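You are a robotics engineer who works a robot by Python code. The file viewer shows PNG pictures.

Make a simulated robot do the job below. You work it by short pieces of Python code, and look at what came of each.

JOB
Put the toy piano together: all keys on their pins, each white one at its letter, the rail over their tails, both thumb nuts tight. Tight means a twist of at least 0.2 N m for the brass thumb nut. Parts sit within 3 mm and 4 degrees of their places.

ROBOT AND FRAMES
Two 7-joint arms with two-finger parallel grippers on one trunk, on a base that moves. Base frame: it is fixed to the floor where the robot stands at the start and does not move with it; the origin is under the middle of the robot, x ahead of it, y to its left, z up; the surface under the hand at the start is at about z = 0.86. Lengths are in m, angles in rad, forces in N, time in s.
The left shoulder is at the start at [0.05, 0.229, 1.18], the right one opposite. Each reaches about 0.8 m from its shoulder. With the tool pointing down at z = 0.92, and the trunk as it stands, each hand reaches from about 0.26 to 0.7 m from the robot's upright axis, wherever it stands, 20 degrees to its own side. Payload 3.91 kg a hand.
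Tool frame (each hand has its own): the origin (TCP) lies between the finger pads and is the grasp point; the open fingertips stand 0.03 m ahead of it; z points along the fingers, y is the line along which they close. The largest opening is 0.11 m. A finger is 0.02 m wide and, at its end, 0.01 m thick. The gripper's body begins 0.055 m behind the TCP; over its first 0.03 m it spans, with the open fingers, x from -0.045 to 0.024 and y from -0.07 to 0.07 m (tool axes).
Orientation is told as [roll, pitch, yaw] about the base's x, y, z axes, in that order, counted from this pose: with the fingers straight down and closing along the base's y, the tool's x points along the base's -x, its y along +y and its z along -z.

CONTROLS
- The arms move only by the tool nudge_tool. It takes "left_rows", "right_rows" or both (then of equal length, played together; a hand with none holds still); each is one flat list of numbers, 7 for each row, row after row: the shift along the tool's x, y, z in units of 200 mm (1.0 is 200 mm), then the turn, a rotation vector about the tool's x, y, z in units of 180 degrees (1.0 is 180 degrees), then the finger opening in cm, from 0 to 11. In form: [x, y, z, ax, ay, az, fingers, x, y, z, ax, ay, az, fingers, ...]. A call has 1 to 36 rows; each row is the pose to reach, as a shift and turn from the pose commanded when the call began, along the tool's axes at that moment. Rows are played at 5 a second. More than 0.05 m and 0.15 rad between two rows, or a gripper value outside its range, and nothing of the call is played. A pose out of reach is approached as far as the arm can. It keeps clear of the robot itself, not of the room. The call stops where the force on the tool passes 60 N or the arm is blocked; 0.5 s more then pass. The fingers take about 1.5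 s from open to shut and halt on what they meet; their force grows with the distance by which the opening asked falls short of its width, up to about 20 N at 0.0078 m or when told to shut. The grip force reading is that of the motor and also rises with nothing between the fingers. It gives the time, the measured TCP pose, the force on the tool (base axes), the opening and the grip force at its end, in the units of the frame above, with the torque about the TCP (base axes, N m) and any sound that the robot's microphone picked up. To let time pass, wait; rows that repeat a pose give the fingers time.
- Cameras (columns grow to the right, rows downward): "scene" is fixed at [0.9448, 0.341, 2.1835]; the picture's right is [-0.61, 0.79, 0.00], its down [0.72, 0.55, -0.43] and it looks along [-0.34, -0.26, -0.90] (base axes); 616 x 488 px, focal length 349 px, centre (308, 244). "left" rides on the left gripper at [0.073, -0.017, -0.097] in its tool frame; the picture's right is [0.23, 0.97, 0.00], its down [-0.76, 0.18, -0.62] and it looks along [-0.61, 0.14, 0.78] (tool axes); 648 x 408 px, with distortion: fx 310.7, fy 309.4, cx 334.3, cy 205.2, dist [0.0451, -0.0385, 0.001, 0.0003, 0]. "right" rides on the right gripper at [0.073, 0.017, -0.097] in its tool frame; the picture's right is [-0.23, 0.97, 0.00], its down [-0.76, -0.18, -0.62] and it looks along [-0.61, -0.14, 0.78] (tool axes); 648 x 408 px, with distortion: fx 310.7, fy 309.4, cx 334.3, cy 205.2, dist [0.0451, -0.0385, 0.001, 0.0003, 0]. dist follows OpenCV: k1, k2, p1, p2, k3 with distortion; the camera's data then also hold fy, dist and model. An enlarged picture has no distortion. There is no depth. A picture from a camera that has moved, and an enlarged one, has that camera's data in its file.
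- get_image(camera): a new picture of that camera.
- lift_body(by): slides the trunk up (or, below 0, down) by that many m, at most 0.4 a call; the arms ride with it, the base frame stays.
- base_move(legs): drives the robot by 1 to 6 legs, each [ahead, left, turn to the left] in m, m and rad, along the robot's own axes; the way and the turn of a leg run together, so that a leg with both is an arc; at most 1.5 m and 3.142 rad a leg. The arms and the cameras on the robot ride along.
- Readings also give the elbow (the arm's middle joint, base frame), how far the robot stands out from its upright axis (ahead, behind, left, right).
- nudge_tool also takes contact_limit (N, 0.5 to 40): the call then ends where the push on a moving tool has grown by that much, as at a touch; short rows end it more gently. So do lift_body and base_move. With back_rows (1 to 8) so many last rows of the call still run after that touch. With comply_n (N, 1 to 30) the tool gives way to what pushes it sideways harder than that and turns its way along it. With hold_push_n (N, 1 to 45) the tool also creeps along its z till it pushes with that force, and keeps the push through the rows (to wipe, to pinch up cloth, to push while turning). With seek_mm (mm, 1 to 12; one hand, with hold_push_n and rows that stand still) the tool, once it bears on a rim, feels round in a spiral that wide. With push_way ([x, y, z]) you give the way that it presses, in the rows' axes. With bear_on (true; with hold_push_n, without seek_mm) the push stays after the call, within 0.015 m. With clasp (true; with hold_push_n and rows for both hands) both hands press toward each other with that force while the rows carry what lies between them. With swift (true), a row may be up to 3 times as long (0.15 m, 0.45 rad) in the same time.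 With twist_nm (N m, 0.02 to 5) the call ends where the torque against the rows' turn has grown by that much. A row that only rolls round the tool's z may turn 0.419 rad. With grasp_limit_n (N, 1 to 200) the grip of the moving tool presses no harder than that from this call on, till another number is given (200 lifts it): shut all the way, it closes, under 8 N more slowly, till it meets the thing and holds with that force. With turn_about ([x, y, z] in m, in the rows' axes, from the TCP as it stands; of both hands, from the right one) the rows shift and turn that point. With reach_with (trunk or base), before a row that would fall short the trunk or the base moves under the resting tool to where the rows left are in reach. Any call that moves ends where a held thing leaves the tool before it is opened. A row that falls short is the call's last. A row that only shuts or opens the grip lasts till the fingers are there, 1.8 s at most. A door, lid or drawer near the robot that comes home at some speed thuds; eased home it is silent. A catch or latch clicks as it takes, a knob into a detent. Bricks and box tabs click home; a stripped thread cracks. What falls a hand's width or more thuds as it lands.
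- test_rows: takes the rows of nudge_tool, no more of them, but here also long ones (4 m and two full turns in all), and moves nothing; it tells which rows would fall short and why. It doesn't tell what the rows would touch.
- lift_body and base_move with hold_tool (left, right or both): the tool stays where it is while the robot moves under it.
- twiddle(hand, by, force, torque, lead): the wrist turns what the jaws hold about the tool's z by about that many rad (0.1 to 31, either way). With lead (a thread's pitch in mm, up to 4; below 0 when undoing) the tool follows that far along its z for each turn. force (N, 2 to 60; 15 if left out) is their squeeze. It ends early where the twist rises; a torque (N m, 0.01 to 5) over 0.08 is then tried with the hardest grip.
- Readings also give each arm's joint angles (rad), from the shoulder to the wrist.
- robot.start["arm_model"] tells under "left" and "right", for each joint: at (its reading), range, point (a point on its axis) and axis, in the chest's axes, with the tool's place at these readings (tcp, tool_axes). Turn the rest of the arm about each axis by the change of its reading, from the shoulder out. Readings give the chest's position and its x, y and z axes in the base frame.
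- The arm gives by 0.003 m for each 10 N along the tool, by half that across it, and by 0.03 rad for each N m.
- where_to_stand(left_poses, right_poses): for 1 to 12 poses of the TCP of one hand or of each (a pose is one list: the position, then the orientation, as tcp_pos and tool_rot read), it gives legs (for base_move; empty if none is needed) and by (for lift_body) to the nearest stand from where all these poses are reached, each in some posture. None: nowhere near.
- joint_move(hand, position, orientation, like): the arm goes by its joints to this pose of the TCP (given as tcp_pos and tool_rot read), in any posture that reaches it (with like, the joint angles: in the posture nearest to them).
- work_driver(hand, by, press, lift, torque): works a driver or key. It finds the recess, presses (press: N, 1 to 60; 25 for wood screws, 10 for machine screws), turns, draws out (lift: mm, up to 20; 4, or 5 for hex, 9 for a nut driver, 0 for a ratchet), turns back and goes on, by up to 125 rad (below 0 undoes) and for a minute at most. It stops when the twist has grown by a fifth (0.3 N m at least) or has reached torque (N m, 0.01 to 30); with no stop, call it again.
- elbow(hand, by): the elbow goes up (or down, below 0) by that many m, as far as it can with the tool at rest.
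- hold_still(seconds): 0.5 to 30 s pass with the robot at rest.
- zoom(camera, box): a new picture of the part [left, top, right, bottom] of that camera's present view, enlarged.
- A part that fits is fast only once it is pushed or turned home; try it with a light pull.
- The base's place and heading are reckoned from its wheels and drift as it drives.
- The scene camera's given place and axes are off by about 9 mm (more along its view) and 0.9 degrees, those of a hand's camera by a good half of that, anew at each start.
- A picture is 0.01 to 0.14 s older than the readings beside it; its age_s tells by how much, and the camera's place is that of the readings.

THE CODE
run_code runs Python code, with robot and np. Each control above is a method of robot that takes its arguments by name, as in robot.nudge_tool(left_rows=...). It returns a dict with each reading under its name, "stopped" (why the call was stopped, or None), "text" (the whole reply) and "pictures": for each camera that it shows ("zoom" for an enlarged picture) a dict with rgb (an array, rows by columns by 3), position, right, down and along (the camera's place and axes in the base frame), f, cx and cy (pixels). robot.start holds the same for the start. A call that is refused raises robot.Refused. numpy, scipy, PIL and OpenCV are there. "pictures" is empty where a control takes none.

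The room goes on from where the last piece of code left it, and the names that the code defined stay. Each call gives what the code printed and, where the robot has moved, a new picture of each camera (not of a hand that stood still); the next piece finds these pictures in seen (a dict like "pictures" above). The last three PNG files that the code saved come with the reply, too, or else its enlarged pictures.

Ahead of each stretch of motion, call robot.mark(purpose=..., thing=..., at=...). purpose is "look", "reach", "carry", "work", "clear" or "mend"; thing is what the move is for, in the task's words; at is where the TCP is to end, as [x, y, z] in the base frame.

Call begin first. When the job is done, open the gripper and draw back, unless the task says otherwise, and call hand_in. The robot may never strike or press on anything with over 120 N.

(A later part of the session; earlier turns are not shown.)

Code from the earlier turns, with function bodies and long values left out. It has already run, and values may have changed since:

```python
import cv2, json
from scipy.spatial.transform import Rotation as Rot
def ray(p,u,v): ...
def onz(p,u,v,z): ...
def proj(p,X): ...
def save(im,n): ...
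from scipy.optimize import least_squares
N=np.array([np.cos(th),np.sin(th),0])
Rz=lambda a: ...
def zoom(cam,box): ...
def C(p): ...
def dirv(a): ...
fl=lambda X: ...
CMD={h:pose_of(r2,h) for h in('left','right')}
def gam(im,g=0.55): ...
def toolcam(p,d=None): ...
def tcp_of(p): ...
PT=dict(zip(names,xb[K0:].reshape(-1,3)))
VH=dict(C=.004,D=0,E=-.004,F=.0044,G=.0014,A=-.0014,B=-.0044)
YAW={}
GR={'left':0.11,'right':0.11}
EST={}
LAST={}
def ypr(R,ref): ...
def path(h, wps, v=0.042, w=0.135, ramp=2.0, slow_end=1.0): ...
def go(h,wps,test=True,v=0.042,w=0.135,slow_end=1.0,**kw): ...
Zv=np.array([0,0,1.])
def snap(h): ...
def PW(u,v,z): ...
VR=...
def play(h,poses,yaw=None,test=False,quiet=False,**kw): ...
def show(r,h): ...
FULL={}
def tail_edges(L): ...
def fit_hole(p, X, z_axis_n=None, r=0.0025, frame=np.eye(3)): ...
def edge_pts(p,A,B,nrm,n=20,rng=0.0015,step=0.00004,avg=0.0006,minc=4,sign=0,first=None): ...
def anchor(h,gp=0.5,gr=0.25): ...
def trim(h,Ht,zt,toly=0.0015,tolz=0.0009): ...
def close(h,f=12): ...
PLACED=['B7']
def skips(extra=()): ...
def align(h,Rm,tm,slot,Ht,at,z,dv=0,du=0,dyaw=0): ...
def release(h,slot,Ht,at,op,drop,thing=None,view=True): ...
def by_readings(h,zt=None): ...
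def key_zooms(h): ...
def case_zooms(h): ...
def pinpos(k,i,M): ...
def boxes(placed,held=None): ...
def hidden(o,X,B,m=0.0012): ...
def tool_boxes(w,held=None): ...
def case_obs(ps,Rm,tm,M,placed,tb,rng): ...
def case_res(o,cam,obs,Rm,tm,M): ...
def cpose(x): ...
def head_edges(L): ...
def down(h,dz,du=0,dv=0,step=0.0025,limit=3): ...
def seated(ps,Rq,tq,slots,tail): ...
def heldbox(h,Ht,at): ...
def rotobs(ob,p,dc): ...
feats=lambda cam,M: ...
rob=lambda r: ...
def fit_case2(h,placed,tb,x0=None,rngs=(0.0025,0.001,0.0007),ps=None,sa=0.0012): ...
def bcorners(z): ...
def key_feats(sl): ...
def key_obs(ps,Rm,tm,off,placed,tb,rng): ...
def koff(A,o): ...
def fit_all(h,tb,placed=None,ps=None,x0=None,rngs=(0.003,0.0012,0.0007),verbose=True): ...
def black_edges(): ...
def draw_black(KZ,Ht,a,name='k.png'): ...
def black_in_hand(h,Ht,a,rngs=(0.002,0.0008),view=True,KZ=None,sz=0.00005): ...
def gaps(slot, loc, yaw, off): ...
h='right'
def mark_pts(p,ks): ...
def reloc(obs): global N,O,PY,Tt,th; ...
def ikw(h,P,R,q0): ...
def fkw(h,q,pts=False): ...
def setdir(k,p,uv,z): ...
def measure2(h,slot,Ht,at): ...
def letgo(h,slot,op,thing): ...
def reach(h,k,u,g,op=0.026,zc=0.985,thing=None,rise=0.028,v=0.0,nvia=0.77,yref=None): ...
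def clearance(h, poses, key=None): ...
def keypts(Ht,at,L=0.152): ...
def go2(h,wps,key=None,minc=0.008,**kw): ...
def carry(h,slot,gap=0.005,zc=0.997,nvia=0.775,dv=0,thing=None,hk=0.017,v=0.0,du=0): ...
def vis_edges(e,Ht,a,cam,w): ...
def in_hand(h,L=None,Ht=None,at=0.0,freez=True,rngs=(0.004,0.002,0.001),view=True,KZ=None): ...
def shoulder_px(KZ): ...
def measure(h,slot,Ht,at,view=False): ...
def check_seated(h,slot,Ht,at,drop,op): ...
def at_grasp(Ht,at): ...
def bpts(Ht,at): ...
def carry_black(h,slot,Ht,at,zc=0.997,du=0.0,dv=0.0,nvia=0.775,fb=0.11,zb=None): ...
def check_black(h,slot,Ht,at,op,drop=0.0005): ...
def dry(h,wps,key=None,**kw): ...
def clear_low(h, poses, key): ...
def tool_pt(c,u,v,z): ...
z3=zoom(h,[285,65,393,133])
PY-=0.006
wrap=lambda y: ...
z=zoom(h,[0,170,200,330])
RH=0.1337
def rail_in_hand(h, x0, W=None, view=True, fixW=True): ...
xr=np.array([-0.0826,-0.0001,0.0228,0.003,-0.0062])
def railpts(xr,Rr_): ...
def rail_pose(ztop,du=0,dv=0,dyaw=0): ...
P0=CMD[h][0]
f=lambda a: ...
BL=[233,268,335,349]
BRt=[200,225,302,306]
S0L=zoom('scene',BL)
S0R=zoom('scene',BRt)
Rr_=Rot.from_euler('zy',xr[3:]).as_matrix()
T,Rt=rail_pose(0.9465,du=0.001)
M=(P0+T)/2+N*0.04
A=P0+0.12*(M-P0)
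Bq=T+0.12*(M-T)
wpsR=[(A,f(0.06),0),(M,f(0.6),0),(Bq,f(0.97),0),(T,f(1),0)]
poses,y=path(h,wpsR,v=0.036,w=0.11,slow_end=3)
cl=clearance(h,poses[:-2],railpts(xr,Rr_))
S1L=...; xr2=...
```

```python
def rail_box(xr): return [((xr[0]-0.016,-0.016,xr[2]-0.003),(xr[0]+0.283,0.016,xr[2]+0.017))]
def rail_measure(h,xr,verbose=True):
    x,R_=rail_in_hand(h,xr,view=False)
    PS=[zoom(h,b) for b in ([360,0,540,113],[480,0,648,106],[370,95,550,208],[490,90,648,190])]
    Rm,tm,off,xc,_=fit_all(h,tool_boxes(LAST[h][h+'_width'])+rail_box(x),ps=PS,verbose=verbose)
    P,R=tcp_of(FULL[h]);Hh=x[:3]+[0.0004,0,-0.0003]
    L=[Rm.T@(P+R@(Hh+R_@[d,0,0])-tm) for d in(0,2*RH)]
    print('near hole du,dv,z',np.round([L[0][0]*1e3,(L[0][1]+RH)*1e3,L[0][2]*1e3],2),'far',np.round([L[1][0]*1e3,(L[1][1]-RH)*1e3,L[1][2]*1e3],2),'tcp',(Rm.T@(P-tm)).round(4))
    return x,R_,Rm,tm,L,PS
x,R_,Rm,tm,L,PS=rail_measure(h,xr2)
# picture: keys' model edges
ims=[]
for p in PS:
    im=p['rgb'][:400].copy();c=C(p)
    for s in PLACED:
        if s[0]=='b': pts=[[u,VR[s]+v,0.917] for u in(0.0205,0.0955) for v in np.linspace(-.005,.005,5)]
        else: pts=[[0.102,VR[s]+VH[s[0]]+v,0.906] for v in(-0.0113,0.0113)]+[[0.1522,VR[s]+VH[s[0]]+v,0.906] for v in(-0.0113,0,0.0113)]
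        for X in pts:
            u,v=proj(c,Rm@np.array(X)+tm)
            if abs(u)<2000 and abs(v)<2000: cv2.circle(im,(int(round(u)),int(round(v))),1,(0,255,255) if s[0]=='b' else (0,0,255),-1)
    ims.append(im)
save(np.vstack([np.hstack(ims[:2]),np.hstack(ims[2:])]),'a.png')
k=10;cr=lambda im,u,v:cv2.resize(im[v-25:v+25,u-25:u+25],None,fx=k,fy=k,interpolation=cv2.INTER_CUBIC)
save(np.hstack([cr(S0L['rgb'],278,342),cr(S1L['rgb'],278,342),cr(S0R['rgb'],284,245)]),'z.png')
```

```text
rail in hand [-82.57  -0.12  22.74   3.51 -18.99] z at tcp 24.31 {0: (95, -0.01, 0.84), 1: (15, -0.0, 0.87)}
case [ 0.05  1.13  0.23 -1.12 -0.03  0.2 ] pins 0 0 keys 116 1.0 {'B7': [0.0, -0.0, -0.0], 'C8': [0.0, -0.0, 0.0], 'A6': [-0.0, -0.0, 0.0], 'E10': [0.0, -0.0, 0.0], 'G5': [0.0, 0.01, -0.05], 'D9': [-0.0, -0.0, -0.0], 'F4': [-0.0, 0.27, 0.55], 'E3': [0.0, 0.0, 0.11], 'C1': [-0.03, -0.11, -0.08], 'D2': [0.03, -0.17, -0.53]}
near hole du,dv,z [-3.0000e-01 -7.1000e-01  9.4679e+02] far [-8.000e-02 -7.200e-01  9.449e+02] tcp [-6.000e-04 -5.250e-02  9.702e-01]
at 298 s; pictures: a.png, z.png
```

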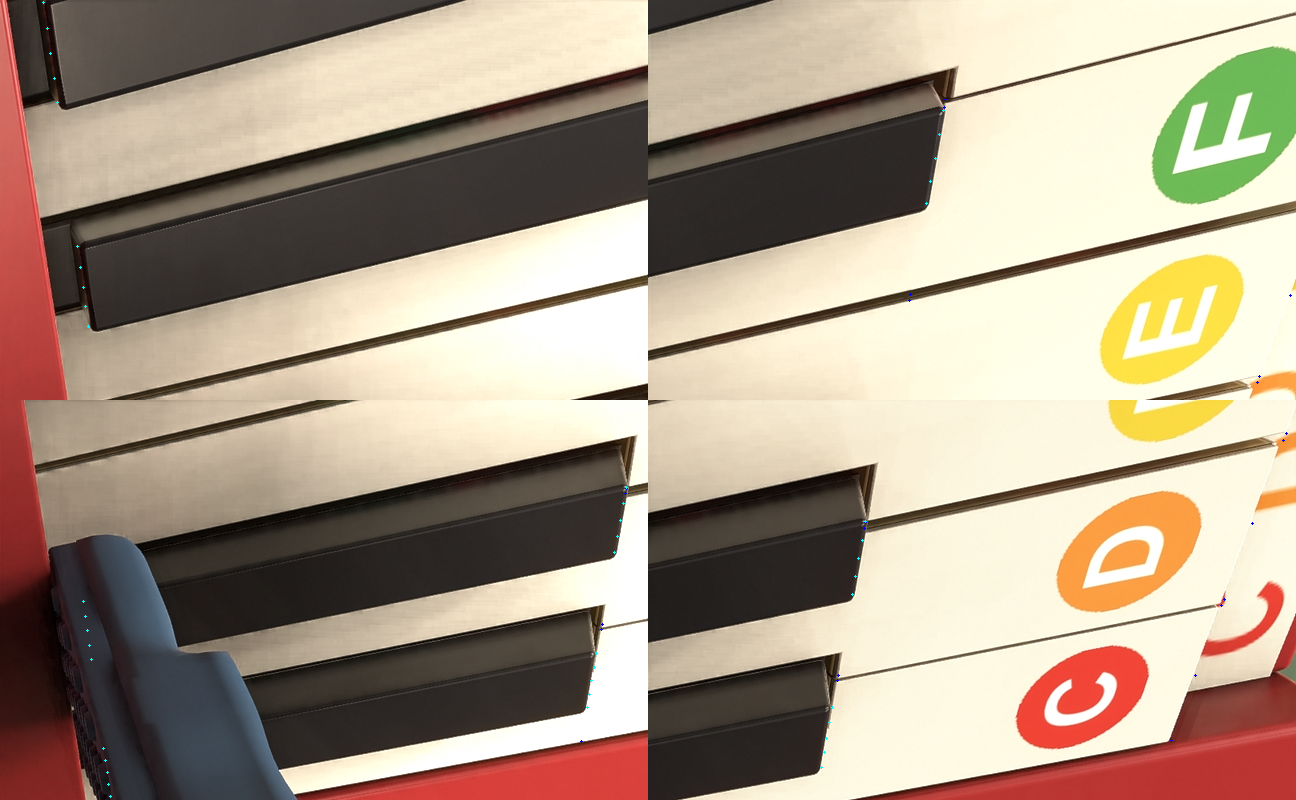

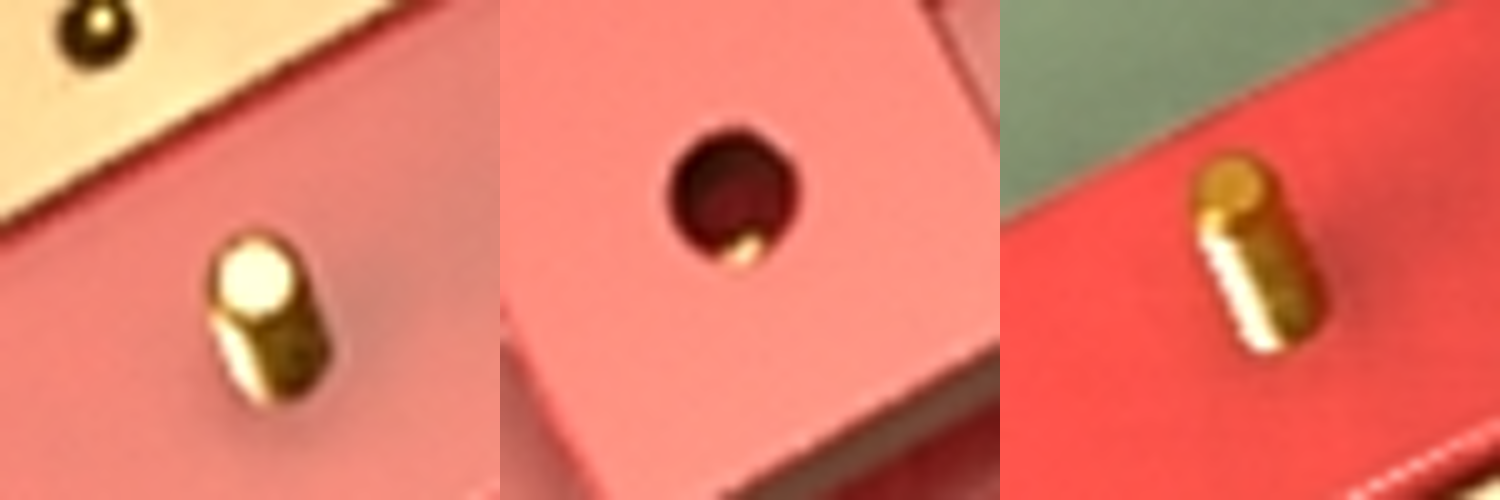

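```python
c=C(S0L);o1=lambda c,u,v,z:np.reshape(onz(c,u,v,z),-1)[:3]
px=lambda u,v:(253+(u+0.5)/10-0.5,317+(v+0.5)/10-0.5)
st=o1(c,*px(255,276),0.9285);ho=o1(c,*px(234,193),0.9449)
pin=o1(c,*px(96,32),0.905)
print('hole-stud (u,v) mm',((ho-st)@Rz(PY+0.0)*1e3).round(2),' stud-E10 hole',((st-pin)@Rz(PY)*1e3).round(2))
c2=C(S0R);sr=o1(c2,259+(231+.5)/10-.5,220+(186+.5)/10-.5,0.9285);print('studs',((st-sr)@Rz(PY)*1e3).round(2),np.linalg.norm(st-sr))
print(np.arctan2(*(st-sr)[1::-1])-np.pi/2-PY)
hs=[fit_hole(C(S0R),o1(c2,304,282,0.905),r=0.0025),fit_hole(c,o1(c,262,320,0.905),r=0.0025)]
e=hs[1][0]-hs[0][0];ay=np.arctan2(e[1],e[0])-np.pi/2;print(np.linalg.norm(e),[((X-(hs[0][0]+hs[1][0])/2)@Rz(ay)*1e3).round(2) for X in(st,sr,ho)])
```

```text
hole-stud (u,v) mm [-0.69 -1.17 16.4 ]  stud-E10 hole [-1.48 23.13 23.5 ]
studs [ -7.39 267.27   0.  ] 0.2673725099462821
0.027641188713531495
0.2199603571582264 [array([ -0.89, 133.27,  23.5 ]), array([   0.29, -134.1 ,   23.5 ]), array([ -1.61, 132.12,  39.9 ])]
at 298 s; pictures: none, as the robot has not moved
```

```python
P,R=CMD[h];d=dirv(PY)*0.0003+dirv(PY+np.pi/2)*0.0009;R1=Rot.from_rotvec(dirv(PY)*0.006).as_matrix()@R
poses=[(P+d-Zv*0.002,R1,0),(P+d-Zv*0.004,R1,0)]+[(P+d-Zv*z,R1,0) for z in np.linspace(0.006,0.0275,9)]
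r=play(h,poses,contact_limit=5)
x,R_,Rm,tm,L,PS=rail_measure(h,x)
S2L=zoom('scene',BL);save(np.hstack([S2L['rgb'],cv2.resize(S2L['rgb'][300:398,229:327],(488,488),interpolation=cv2.INTER_CUBIC)]),'s.png')
```

```text
t 300.6 tcp [0.7179, -0.0857, 0.944] [0.009, 0.012, -1.984] F [-0.4, 0.4, 1.8] T [-0.14, 0.12, -0.04] w 0.0293 19.7 q [0.848, 1.756, -1.283, 1.798, -1.541, 1.115, -0.616] elb [0.4736, -0.2083, 1.2616] chest [0.1983, 0.2526, 1.2314]
   meas-cmd mm [-1.5 -0.2  1.3] mrad [-3.7 -7.7 -2.2]
rail in hand [-8.182e+01 -6.000e-02  2.218e+01  2.480e+00 -1.470e+01] z at tcp 23.38 {0: (90, -0.0, 0.78), 1: (15, -0.0, 0.73)}
case [ 0.29  0.69  0.91 -2.04 -0.35  0.04] pins 0 0 keys 71 0.99 {'B7': [-0.0, 0.0, 0.0], 'C8': [0.0, -0.0, 0.0], 'A6': [0.0, 0.07, 0.01], 'E10': [-0.0, -0.0, 0.0], 'G5': [0.0, -0.02, -0.08], 'D9': [0.0, -0.0, -0.0], 'F4': [0.0, 0.19, 0.52], 'E3': [-0.0, -0.07, 0.09], 'C1': [-0.0, -0.06, -0.04], 'D2': [-0.0, -0.1, -0.53]}
near hole du,dv,z [2.9000e-01 5.4000e-01 9.1979e+02] far [2.6000e-01 5.4000e-01 9.1951e+02] tcp [-0.     -0.052   0.9428]
at 301 s; pictures: scene, right, s.png
```

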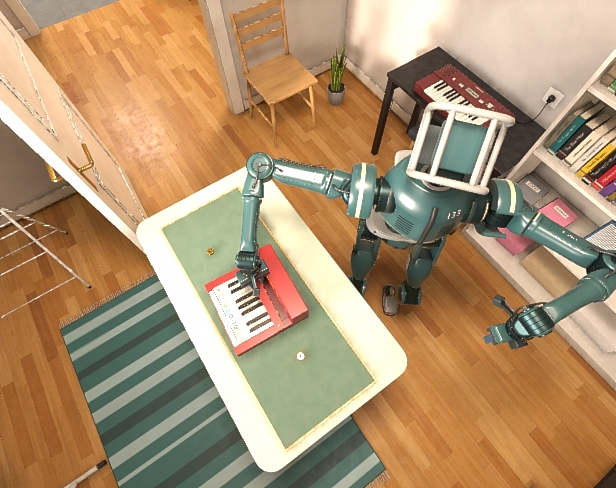

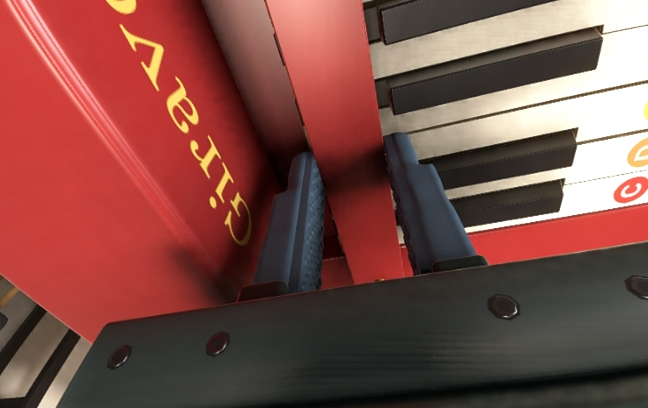

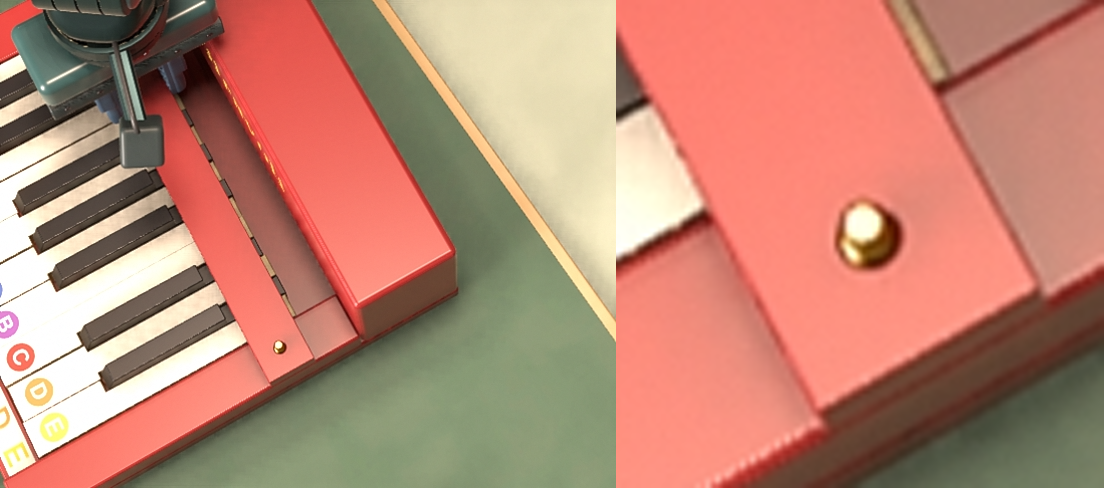

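```python
robot.mark(purpose='clear',thing='rail',at=fl(CMD[h][0]+Zv*0.03))
r=play(h,[(CMD[h][0],CMD[h][1],0.036)])
x,R_,Rm,tm,L,PS=rail_measure(h,x)
ca,cb=C(z3),C(z)
def tri(obs):
    A=np.zeros((3,3));b=np.zeros(3)
    for c,(u,v) in obs:
        d=np.reshape(ray(c,u,v),-1)[:3];d=d/np.linalg.norm(d);Mx=np.eye(3)-np.outer(d,d);A+=Mx;b+=Mx@c['position']
    return np.linalg.solve(A,b)
print('nut top',tri([(ca,(296,262)),(cb,(435,245))]))
save(np.hstack([cv2.resize(z['rgb'][160:290,370:520],None,fx=5,fy=5,interpolation=cv2.INTER_CUBIC),cv2.resize(z3['rgb'][110:370,160:440],(700,650),interpolation=cv2.INTER_CUBIC)]),'n.png')
print(cb['position'],ca['position'])
```

```text
t 301.2 tcp [0.7182, -0.0855, 0.9439] [0.001, 0.016, -1.984] F [-0.6, -0.3, 0.3] T [-0.02, 0.0, 0.01] w 0.0362 0.0 q [0.85, 1.752, -1.283, 1.791, -1.531, 1.117, -0.625] elb [0.471, -0.2136, 1.2604] chest [0.1984, 0.2526, 1.2313]
   > right_mean force: [-0.15, -0.26, 0.13]
   meas-cmd mm [-1.8  0.7  0.5] mrad [ 2.2 -2.4 -1.1]
rail in hand [-82.18  -0.15  22.     2.14 -19.97] z at tcp 23.64 {0: (101, -0.0, 0.8), 1: (13, 0.01, 0.77)}
case [ 0.58  1.34  0.37 -0.7  -0.18  0.03] pins 0 0 keys 70 0.99 {'B7': [0.0, -0.0, 0.0], 'C8': [-0.0, -0.0, -0.0], 'A6': [0.0, 0.1, 0.02], 'E10': [-0.0, 0.0, -0.0], 'G5': [0.0, -0.06, -0.09], 'D9': [0.0, -0.0, -0.0], 'F4': [-0.0, 0.16, 0.52], 'E3': [0.0, -0.08, 0.1], 'C1': [0.0, -0.04, -0.02], 'D2': [0.0, -0.07, -0.53]}
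near hole du,dv,z [-9.7000e-01  4.2000e-01  9.1921e+02] far [-1.250e+00  4.200e-01  9.182e+02] tcp [-0.0011 -0.0519  0.9422]
nut top [0.82670802 0.20505476 0.88538867]
[ 0.88631382 -0.00993034  1.03692392] [0.7492176  0.26204212 1.12982963]
at 301 s; pictures: scene, right, n.png
```

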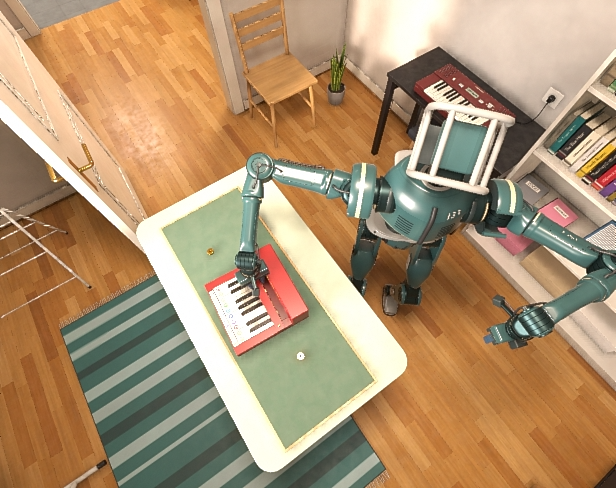

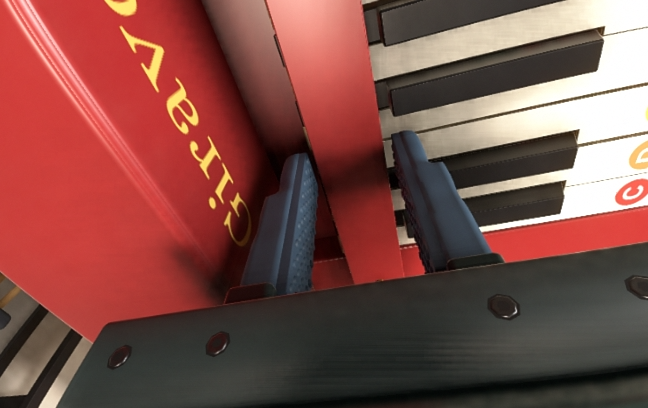

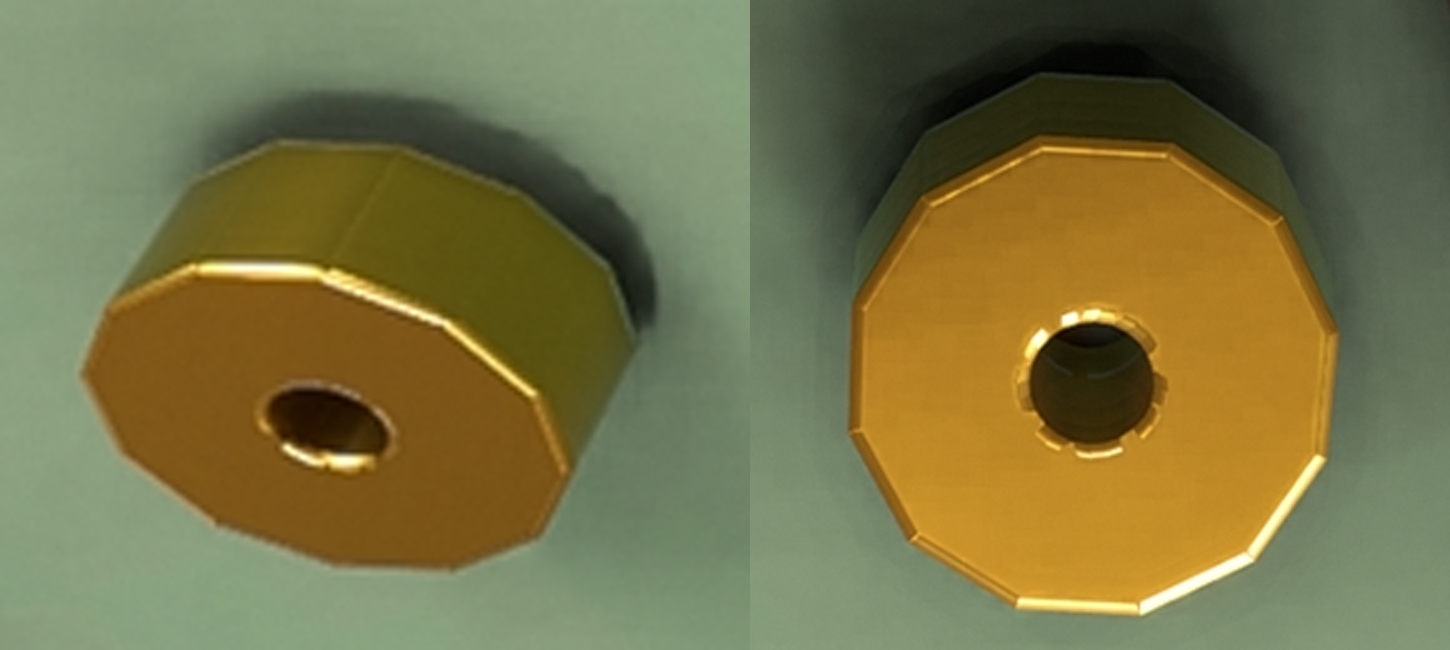

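```python
pa=lambda u,v:(160+(u-750+.5)/2.5-.5,110+(v+.5)/2.5-.5);pb=lambda u,v:(370+(u+.5)/5-.5,160+(v+.5)/5-.5)
V=np.array([o1(ca,*pa(*q),0.885) for q in [(1338,333),(1327,460),(1256,562),(1143,614),(1015,608),(910,541),(849,433),(853,303),(921,197),(1040,138),(1173,144),(1285,215)]])
cn=V.mean(0);print(cn,np.linalg.norm(V-cn,axis=1).round(4),np.degrees(np.arctan2(*(V-cn).T[1::-1]))%30)
Xt=o1(cb,*pb(325,268),0.885);d=np.reshape(ray(cb,*pb(400,147)),-1)[:3];o=cb['position'];s_=((Xt-o)[:2]@d[:2])/(d[:2]@d[:2]);print('side height',Xt[2]-(o+s_*d)[2])
NA_L=np.radians(np.median(np.degrees(np.arctan2(*(V-cn).T[1::-1]))%30))+np.pi/12   # direction of a flat's normal
# right nut, by the scene camera against the studs
Rs=Rz(-(np.arctan2(*(st-sr)[1::-1])-np.pi/2));nr_=o1(c2,62,157,0.885)
loc=Rs@(nr_-(st+sr)/2);nR=PW(loc[0],loc[1],0.885);print('nR',nR,PT['nR'])
G=(nR+PT['nR'])/2;G[2]=0.885+0.03-0.009;P0=CMD[h][0];y0=YAW[h];y=y0
M=(P0+G)/2+N*0.01;M[2]=0.985;A=P0+0.14*(M-P0);A[2]=0.982;Bq=G+0.14*(M-G);Bq[2]=0.96
wps=[(P0+Zv*0.028,y0,GR[h]),(A,y0,0.038),(M,y,0.044),(Bq,y,0.044),(G+Zv*0.028,y,0.044),(G,y,0.044)]
robot.mark(purpose='reach',thing='thumb nut',at=fl(G))
r=go2(h,wps)
if r: zn=zoom(h,[280,85,420,185]);save(zn['rgb'],'n.png')
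```

```text
[0.82623978 0.2046982  0.885     ] [0.0134 0.0134 0.0135 0.0134 0.0135 0.0134 0.0134 0.0135 0.0135 0.0133
 0.0134 0.0135] [4.04085467 3.6300155  3.98917961 4.38599284 3.77301154 3.86438902
 4.09108481 3.3012535  4.24687539 4.16904825 4.19171188 4.13854206]
side height 0.009491398514709815
nR [ 0.71859323 -0.3360268   0.8854    ] [ 0.71970686 -0.33755655  0.8837035 ]
clearance 18 mm at row 0 of 12 [ 0.01 -0.03  0.03]
t 304.0 tcp [0.7176, -0.3362, 0.9024] [0.005, 0.006, -1.984] F [-0.5, 0.7, 0.4] T [0.0, 0.0, 0.01] w 0.0441 0.0 q [0.855, 1.672, -1.634, 0.895, -0.962, 1.038, -1.621] elb [0.4883, -0.2053, 1.234] chest [0.1974, 0.2532, 1.2298]
   meas-cmd mm [-0.1 -0.2 -1.4] mrad [ 3.9 -6.6 -1.1]
at 304 s; pictures: scene, right, n.png
```

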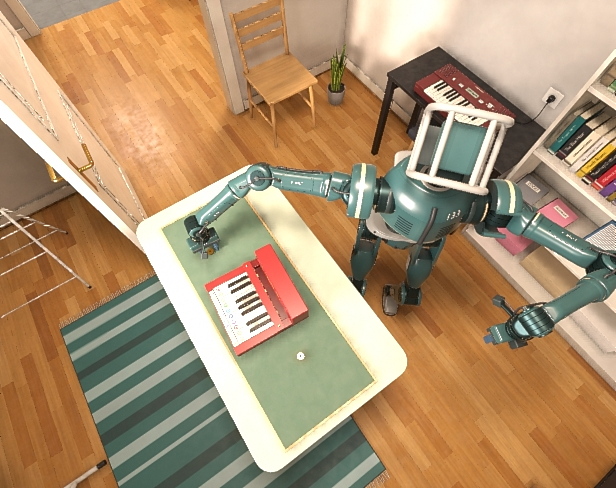

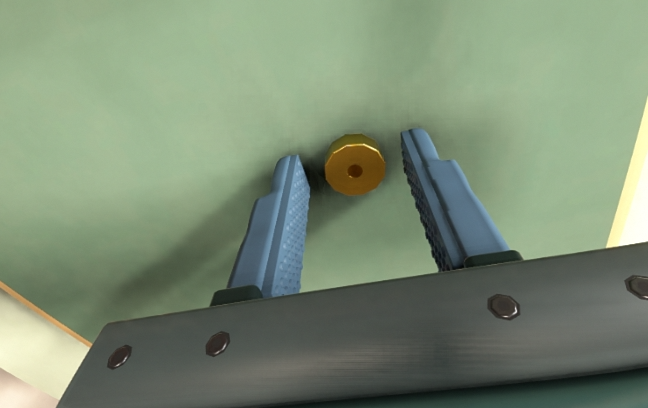

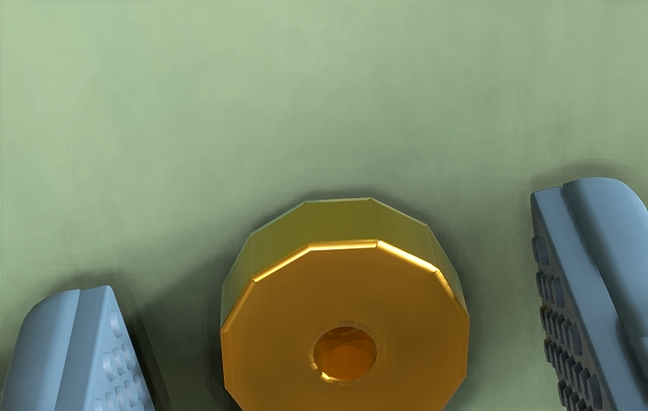

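```python
NAP=0.013
def nut_fit(h,x0,view=True,box=(300,120,410,200),hs=0.0095,sz=0.004,frame=None):
    p=zoom(h,list(box));c=toolcam(p);w=LAST[h][h+'_width'];best=None
    def feats(x):
        F=[];cam=c['position']-x[:3]
        for i in range(12):
            a=x[3]+i*np.pi/6;n=dirv(a);e=dirv(a+np.pi/2);front=cam@n>NAP
            for s in np.linspace(-0.0025,0.0025,5): F.append((n*NAP+e*s+Zv*(hs if front else 0.0005),i,1 if front else 0))
        return F
    starts=[x0[3]] if len(x0)>3 else np.arange(0,np.pi/6,np.pi/36)
    for a0 in starts:
        x=np.r_[x0[:3],a0]
        for rng in(0.003,0.0015,0.0006):
            F=feats(x);X=x[:3]+np.array([f[0] for f in F]);vis=~hidden(c['position'],X,tool_boxes(w+0.0005)[1:],0.0003);obs=[]
            for j in np.where(vis)[0]:
                A,i,g=F[j];n=dirv(x[3]+i*np.pi/6);e=edge_pts(c,X[j],X[j]+np.array([-n[1],n[0],0])*1e-5,n,n=1,rng=rng,step=0.00004,avg=0.0003,minc=1.5,sign=0,first=False)
                if len(e): obs.append((A[2],i,g,*ray(c,*e[0])[0]))
            ob=np.array(obs)
            def f(x,raw=False):
                o=c['position']-x[:3];d=ob[:,3:];Xs=o+d*((ob[:,0]-o[2])/d[:,2])[:,None];a=x[3]+ob[:,1]*np.pi/6;r=Xs[:,0]*np.cos(a)+Xs[:,1]*np.sin(a)-NAP
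                return r if raw else np.r_[rob(r/(0.00008 if rng<0.001 else 0.0003)),(x[2]-x0[2])/sz]
            x=least_squares(f,x,x_scale=[.001,.001,.001,.01]).x
        r=f(x,True);sc_=(np.abs(r)<0.00012).sum()
        if best is None or sc_>best[0]: best=(sc_,x,r,ob)
    _,x,r,ob=best;x[3]=(x[3]+np.pi/12)%(np.pi/6)-np.pi/12
    hl=fit_hole(c,x[:3],r=0.0033)
    print('nut',(x[:3]*1e3).round(2),'flat deg',round(np.degrees(x[3]),1),{int(g):(int((ob[:,2]==g).sum()),round(float(np.median(r[ob[:,2]==g]))*1e3,2),round(float((np.abs(r[ob[:,2]==g])<1.5e-4).mean()),2)) for g in set(ob[:,2])},'bore',None if hl is None else ((hl[0]*1e3).round(2),round(hl[1]*1e3,2)))
    if view:
        im=gam(p['rgb'],0.75).copy()
        for A in [f_[0] for f_ in feats(x)]+[dirv(t)*0.0033 for t in np.arange(0,6.28,0.5)]:
            u,v=proj(c,x[:3]+A);cv2.circle(im,(int(round(u)),int(round(v))),1,(0,0,255),-1)
        save(im,'n.png')
    return x
c=toolcam(zn);x0=tool_pt(c,346,353,0.019);print(x0)
xn=nut_fit(h,x0);print('world',EST[h][0]+EST[h][1]@xn[:3])
```

```text
[0.00170951 0.0013319  0.019     ]
nut [ 2.04  1.18 18.17] flat deg 10.6 {0: (35, -0.04, 0.86), 1: (25, 0.03, 1.0)} bore (array([ 2.28,  1.27, 18.17]), np.float64(3.26))
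world [ 0.7210816  -0.33547847  0.88639818]
at 304 s; pictures: n.png
```

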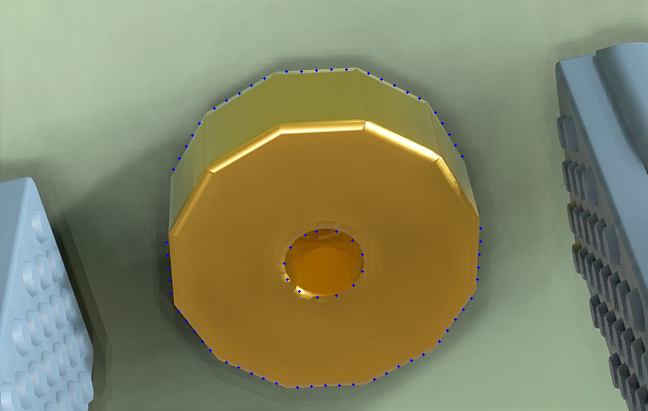

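```python
def nut_trim(h,xn,zt=0.0198):
    P,R=CMD[h];d=R@np.array([xn[0],xn[1],xn[2]-zt]);n=max(int(np.ceil(abs(xn[3])/0.12)),1)
    return play(h,[(P+d*f_,R@Rz(xn[3]*f_),GR[h]) for f_ in np.linspace(0,1,n+1)[1:]])
r=nut_trim(h,xn)
xn=nut_fit(h,[0,0,0.0198,0])
```

```text
t 304.7 tcp [0.7189, -0.3362, 0.9054] [0.005, 0.006, -2.168] F [0.2, -0.3, 0.5] T [-0.01, 0.0, -0.01] w 0.0441 0.1 q [0.843, 1.674, -1.611, 0.901, -0.974, 1.044, -1.426] elb [0.4869, -0.2047, 1.2354] chest [0.1973, 0.2531, 1.2298]
   meas-cmd mm [-1.3  0.4 -1.1] mrad [ 2.  -6.5 -1.7]
nut [ 0.08  0.36 19.72] flat deg 0.3 {0: (35, -0.03, 0.97), 1: (25, 0.02, 0.92)} bore (array([ 0.3 ,  0.44, 19.72]), np.float64(3.28))
at 305 s; pictures: scene, right, n.png
```

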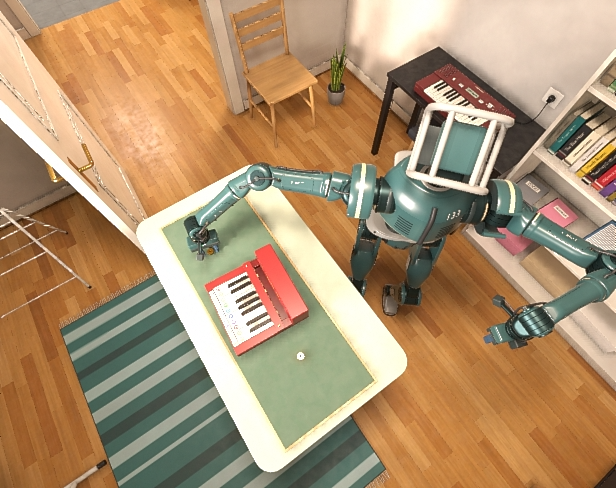

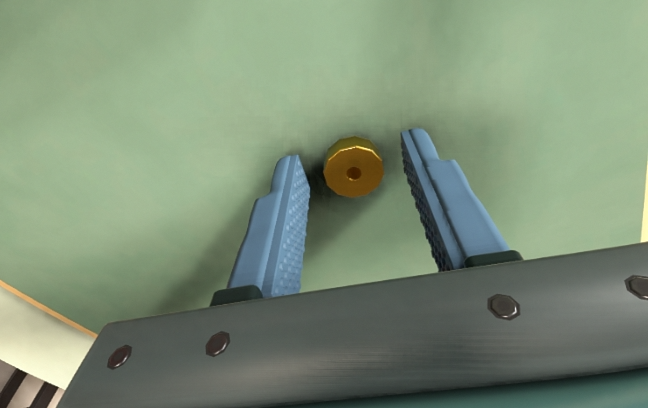

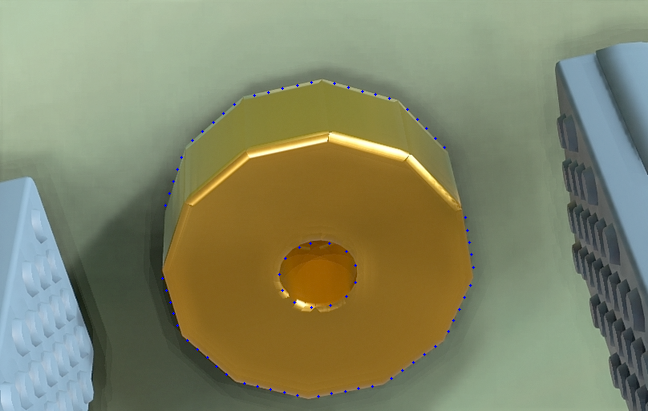

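```python
r=close(h,f=15)
xn=nut_fit(h,xn,view=False)
if abs(r[h+'_width']-0.026)<0.002:
    P0=CMD[h][0];y0=YAW[h];T=PW(0.001,-RH,0.996)
    robot.mark(purpose='carry',thing='thumb nut',at=fl(PW(0,-RH,0.9285+0.0347)))
    M=(P0+T)/2;M[2]=0.99;A=P0+0.14*(M-P0);A[2]=0.955
    r=go2(h,[(P0+Zv*0.022,y0,0),(A,y0,0),(M,y0,0),(T,y0,0)],slow_end=2)
    xn=nut_fit(h,xn,view=False)
    zs=zoom(h,[280,70,420,158]);save(zs['rgb'],'n.png')
```

```text
t 305.8 tcp [0.7188, -0.3362, 0.9054] [0.005, 0.006, -2.168] F [0.1, 0.3, 1.2] T [0.0, -0.01, 0.0] w 0.0255 13.7 q [0.843, 1.674, -1.611, 0.901, -0.974, 1.044, -1.426] elb [0.4869, -0.2047, 1.2354] chest [0.1973, 0.2532, 1.2298]
   > right_mean force: [-0.06, 0.1, -0.1]
   meas-cmd mm [-1.3  0.4 -1.1] mrad [ 1.9 -6.3 -2.1]
nut [ 0.39  0.3  19.9 ] flat deg -0.8 {0: (29, -0.02, 0.83), 1: (24, -0.02, 0.83)} bore (array([ 0.55,  0.37, 19.9 ]), np.float64(3.29))
clearance 17 mm at row 7 of 8 [-0.01 -0.03  0.03]
t 307.9 tcp [0.6832, -0.1623, 0.9951] [0.005, 0.006, -2.168] F [-0.5, -0.4, -0.4] T [-0.01, -0.02, 0.0] w 0.0252 13.8 q [0.904, 1.997, -1.325, 1.805, -1.388, 1.148, -0.681] elb [0.409, -0.2211, 1.2998] chest [0.197, 0.2513, 1.23]
   meas-cmd mm [-2.7  0.7 -0.6] mrad [ 2.1 -7.3 -2. ]
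nut [-2.00e-02  2.90e-01  2.05e+01] flat deg -0.2 {0: (24, -0.0, 1.0), 1: (24, 0.03, 0.67)} bore (array([ 0.19,  0.3 , 20.5 ]), np.float64(3.33))
at 308 s; pictures: scene, right, n.png
```

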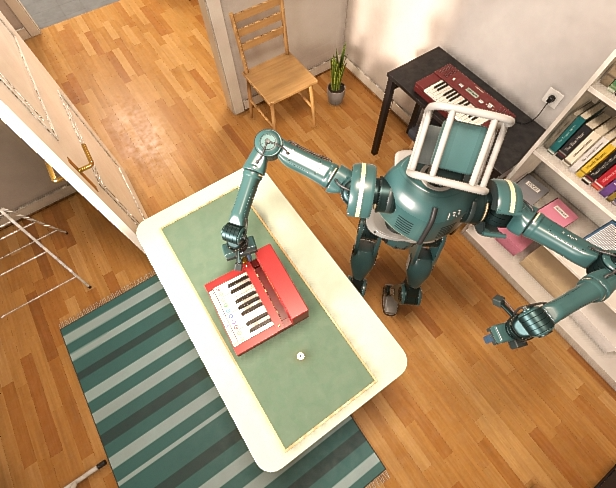

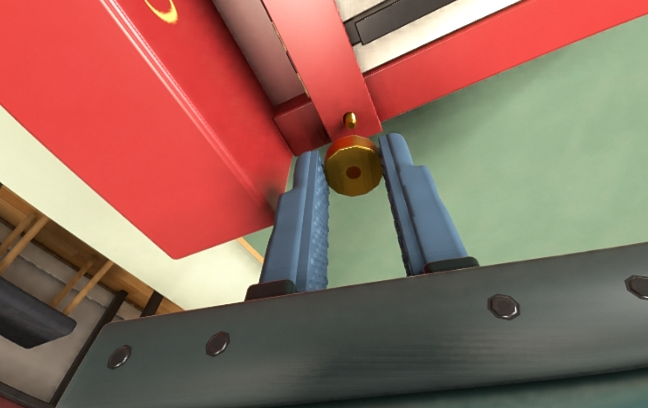

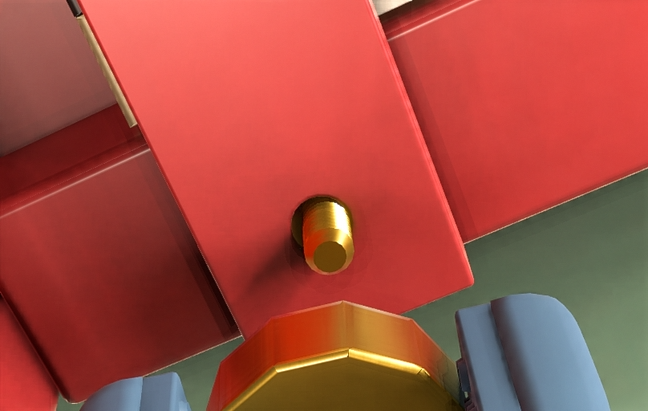

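```python
def edge_scan(cs,S,yaw,E,tb,P,R,rng):
    obs=[];cam=cs[0]['position']
    for ei,(A,B,n) in enumerate(E):
        for X in np.linspace(A,B,30):
            W=S+Rz(yaw)@X
            if hidden(R.T@(cam-P),np.array([R.T@(W-P)]),tb,0.0005)[0]: continue
            nn=Rz(yaw)@n
            for c in cs:
                e=edge_pts(c,W,W+np.array([-nn[1],nn[0],0])*1e-5,nn,n=1,rng=rng,step=0.00004,avg=0.0008,minc=1.5,sign=0,first=False)
                if len(e): obs.append((ei,*ray(c,*e[0])[0]));break
    return np.array(obs),cam
def edge_res(ob,cam,S,yaw,E):
    o=Rz(-yaw)@(cam-S);d=ob[:,1:]@Rz(yaw);A=np.array([E[int(i)][0] for i in ob[:,0]]);n=np.array([E[int(i)][2] for i in ob[:,0]])
    X=o+d*((A[:,2]-o[2])/d[:,2])[:,None];return ((X-A)*n).sum(1)
NB=[((-0.0135,-0.0135,0.019),(0.0135,0.0135,0.031))]
def site_zooms(h): return [zoom(h,b) for b in ([250,0,430,113],[400,0,600,126],[260,90,440,203],[90,0,290,126])]
def site_show(ps,S,yaw,E,extra=()):
    ims=[]
    for p in ps[:3]:
        im=p['rgb'][:400].copy();c=C(p)
        for X in [x_ for A,B,n in E for x_ in np.linspace(A,B,14)]+list(extra):
            u,v=proj(c,S+Rz(yaw)@X)
            if abs(u)<2000 and abs(v)<2000: cv2.circle(im,(int(round(u)),int(round(v))),1,(0,255,255),-1)
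        ims.append(im)
    save(np.hstack(ims),'e.png')
def site_edges(s):
    a=np.array
    return [(a([-0.015,-s*0.10,-0.0098]),a([-0.015,s*0.012,-0.0098]),a([-1.,0,0])),(a([0.015,-s*0.10,-0.0098]),a([0.015,s*0.012,-0.0098]),a([1.,0,0])),
            (a([0.025,s*0.015,-0.022]),a([0.15,s*0.015,-0.022]),a([0,s*1.,0])),(a([0.025,-s*0.0168,-0.0225]),a([0.15,-s*0.0168,-0.0225]),a([0,s*1.,0]))]
ps=site_zooms(h);cs=[C(p) for p in ps];P,R=tcp_of(FULL[h]);tb=tool_boxes(0.026)+NB
S=o1(C(zs),329,257,0.9285);print('tip',S,PW(0,-RH,0.9285))
ES=site_edges(-1)
ob,cam=edge_scan(cs,S,PY,ES,tb,P,R,0.003);rs=edge_res(ob,cam,S,PY,ES)
for i in range(4): print(i,(rs[ob[:,0]==i]*1e3).round(1))
site_show(ps,S,PY,ES,[dirv(t)*0.002 for t in np.arange(0,6.28,0.6)]+[dirv(t)*0.003-Zv*0.0095 for t in np.arange(0,6.28,0.6)])
```

```text
tip [ 0.68445057 -0.16074156  0.9285    ] [ 0.68434099 -0.16146396  0.9289    ]
0 [1.3 1.3 0.6 0.6 0.6 0.3 1.7 1.7 0.3 0.7 0.7 0.7 0.4 0.4 0.4 0.4 0.7 0.8
 0.8]
1 [-0.1 -0.1 -0.1 -0.1 -0.1 -0.1 -0.5 -0.5 -0.1 -0.2 -0.2 -0.2 -0.2 -0.2
 -0.2 -0.2 -0.3]
2 [ 0.2  0.2  0.2  0.2  0.2  0.2  0.2 -0.2 -0.1 -0.1 -0.1 -0.1 -0.1 -0.1
 -0.1 -0.1 -0.1 -0.2 -0.1 -0.1 -0.1 -0.1 -0.1 -0.1 -0.1 -0.1]
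3 [-0.1 -0.1 -0.1 -0.1 -0.1 -0.1 -0.1 -0.1 -0.1 -0.1 -0.1 -0.1 -0.1 -0.1
 -0.1 -0.1]
at 308 s; pictures: e.png
```

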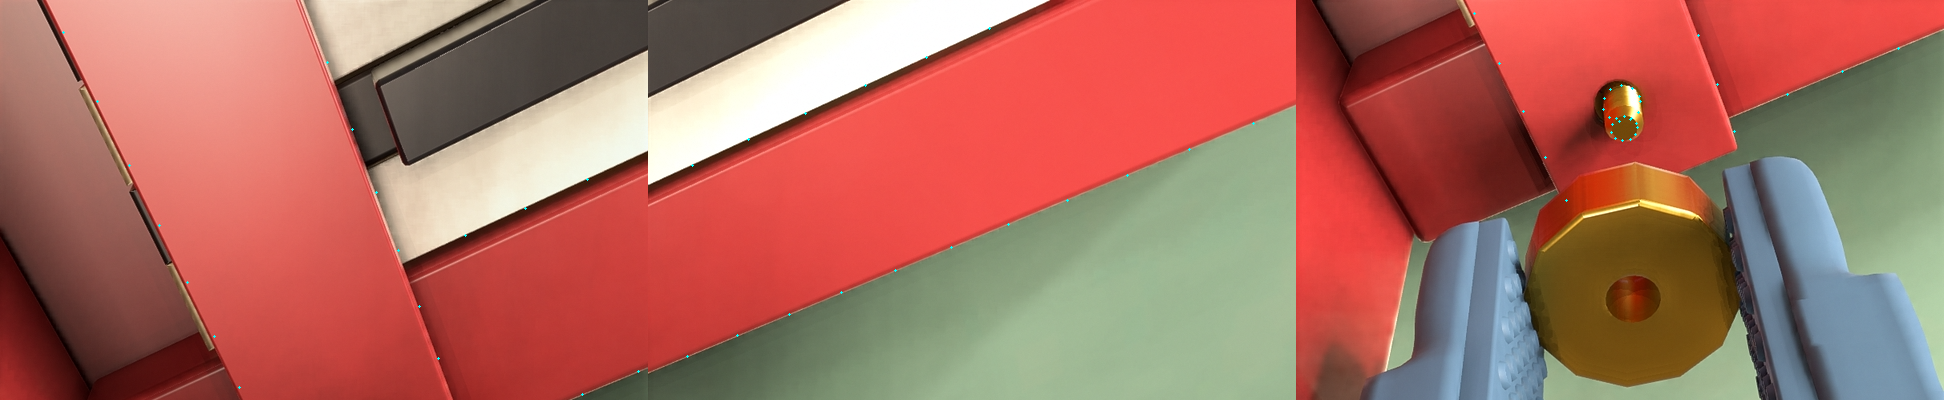

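```python
def calib_edges(E,ob,rs,over=None):
    return [(A+n*m,B+n*m,n) for (A,B,n),m in zip(E,[np.median(rs[ob[:,0]==i]) if not over or i not in over else over[i] for i in range(len(E))])]
ES=calib_edges(ES,ob,rs,{0:0.00045})
NBOT=np.array([0.0002,0.0003,0.035])
def nut_to(h,S,gap,frac=(0.3,0.6,0.85,1.0),**kw):
    P,R=tcp_of(FULL[h]);d=S+Zv*gap-(P+R@NBOT);print('move',(d*1e3).round(2))
    P0,R0_=CMD[h];return play(h,[(P0+d*[min(1,1.6*f_),min(1,1.6*f_),f_],R0_,GR[h]) for f_ in frac],**kw)
def site_fit(h,S,E,yaw=None,tb=None,view=True):
    ps=site_zooms(h);cs=[C(p) for p in ps];P,R=tcp_of(FULL[h]);tb=tb or tool_boxes(LAST[h][h+'_width']+0.001)+NB;x=np.r_[S,PY if yaw is None else yaw];x0=x.copy()
    for rng in(0.0025,0.0008):
        ob,cam=edge_scan(cs,x[:3],x[3],E,tb,P,R,rng)
        x=least_squares(lambda x:np.r_[rob(edge_res(ob,cam,x[:3],x[3],E)/(0.00015 if rng<0.001 else 0.0005)),(x[2]-x0[2])/0.0004,(x[3]-x0[3])/0.004,(x[:2]-x0[:2])/0.004],x,x_scale=0.001).x
    rs=edge_res(ob,cam,x[:3],x[3],E);print('site',((x-x0)*1e3).round(2),[(int((ob[:,0]==i).sum()),round(float(np.median(rs[ob[:,0]==i]))*1e3,2)) for i in range(len(E)) if (ob[:,0]==i).any()])
    e=(P+R@NBOT-x[:3]);print('nut bottom - stud tip (u,v,z) mm',(e@Rz(PY)*1e3).round(2))
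    if view: site_show(ps,x[:3],x[3],E)
    return x[:3],e
r=nut_to(h,S,0.003)
S2,e=site_fit(h,S,ES)
```

```text
move [  1.54  -0.03 -29.51]
t 309.2 tcp [0.6845, -0.1617, 0.9667] [0.005, 0.006, -2.168] F [0.0, 0.7, -0.5] T [-0.01, 0.02, 0.0] w 0.0252 14.0 q [0.88, 1.957, -1.381, 1.78, -1.407, 1.07, -0.675] elb [0.4226, -0.2231, 1.2983] chest [0.197, 0.2514, 1.23]
   meas-cmd mm [-2.9 -0.6  0.5] mrad [ 1.7 -7.6 -1.1]
site [ 0.4  -1.93  0.04  0.53] [(16, 0.01), (16, 0.02), (22, -0.01), (19, -0.0)]
nut bottom - stud tip (u,v,z) mm [-0.4  -0.23  4.08]
at 309 s; pictures: scene, right, e.png
```

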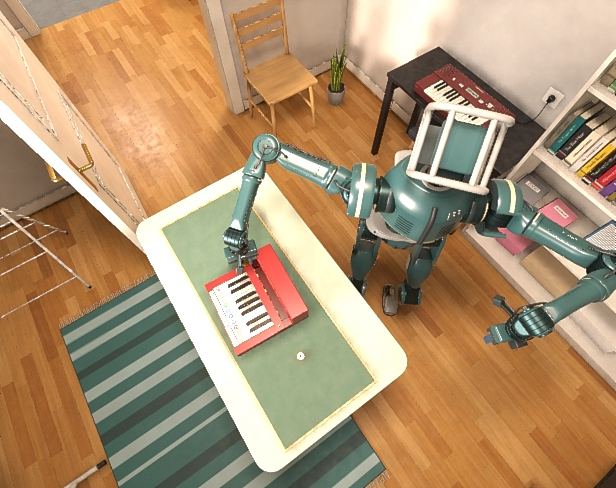

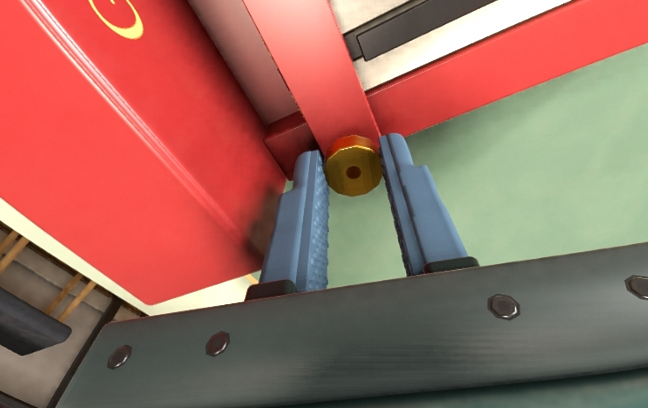

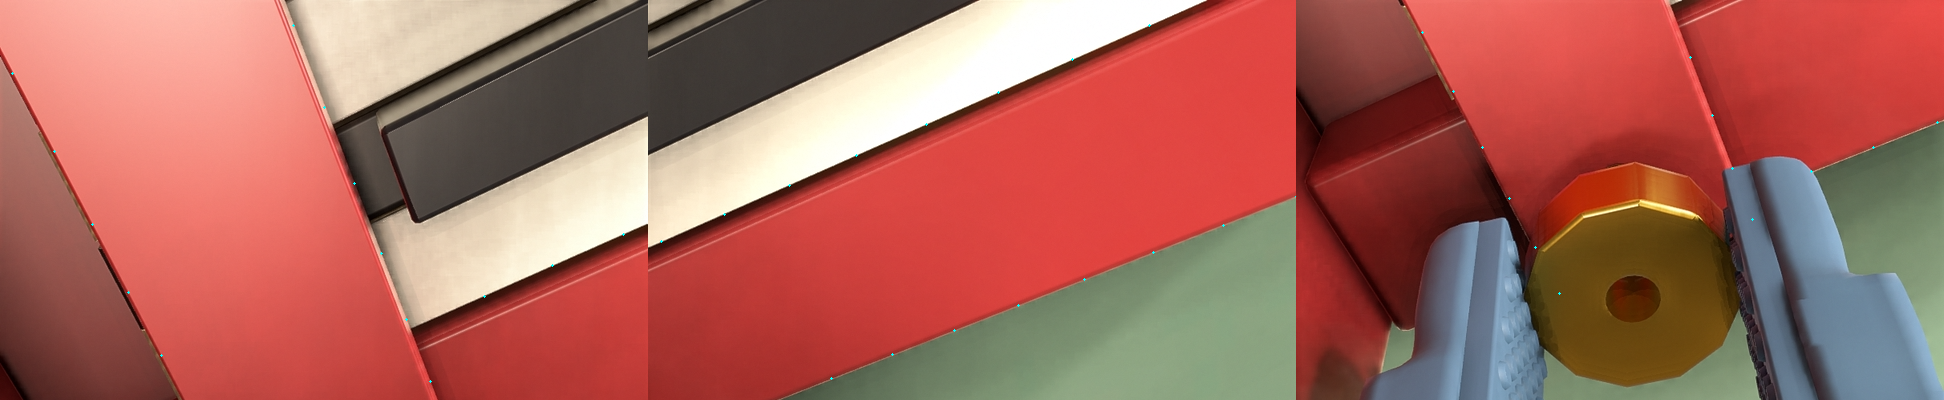

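```python
P,R=CMD[h];d=dirv(PY)*0.0003+dirv(PY+np.pi/2)*0.0002
r=play(h,[(P+d-Zv*z_,R,0) for z_ in np.arange(0.0015,0.0115,0.0012)],contact_limit=3)
S2,e=site_fit(h,S2,ES);xn=nut_fit(h,xn,view=False)
```

```text
t 311.1 tcp [0.6849, -0.1613, 0.959] [0.003, 0.006, -2.168] F [-1.7, 2.6, 0.5] T [0.01, 0.03, 0.03] w 0.0245 12.2 q [0.873, 1.941, -1.389, 1.77, -1.408, 1.056, -0.675] elb [0.4241, -0.2226, 1.2942] chest [0.1968, 0.2517, 1.23]
   > stopped in row 7 (right hand): the force on the tool changed by as much as was asked; the commanded pose now lies on the row's line, as far along as the tool got
   meas-cmd mm [-1.2  0.6 -0. ] mrad [ 3.2 -5.3 -2.5]
site [ 1.23  0.82  0.41 -1.63] [(17, 0.04), (14, 0.09), (19, -0.02), (20, -0.0)]
nut bottom - stud tip (u,v,z) mm [ 0.33  0.94 -2.57]
nut [ 1.25  0.31 20.22] flat deg -7.4 {0: (22, -0.01, 1.0), 1: (24, -0.03, 0.88)} bore (array([ 1.38,  0.33, 20.22]), np.float64(3.3))
at 311 s; pictures: scene, right, e.png
```

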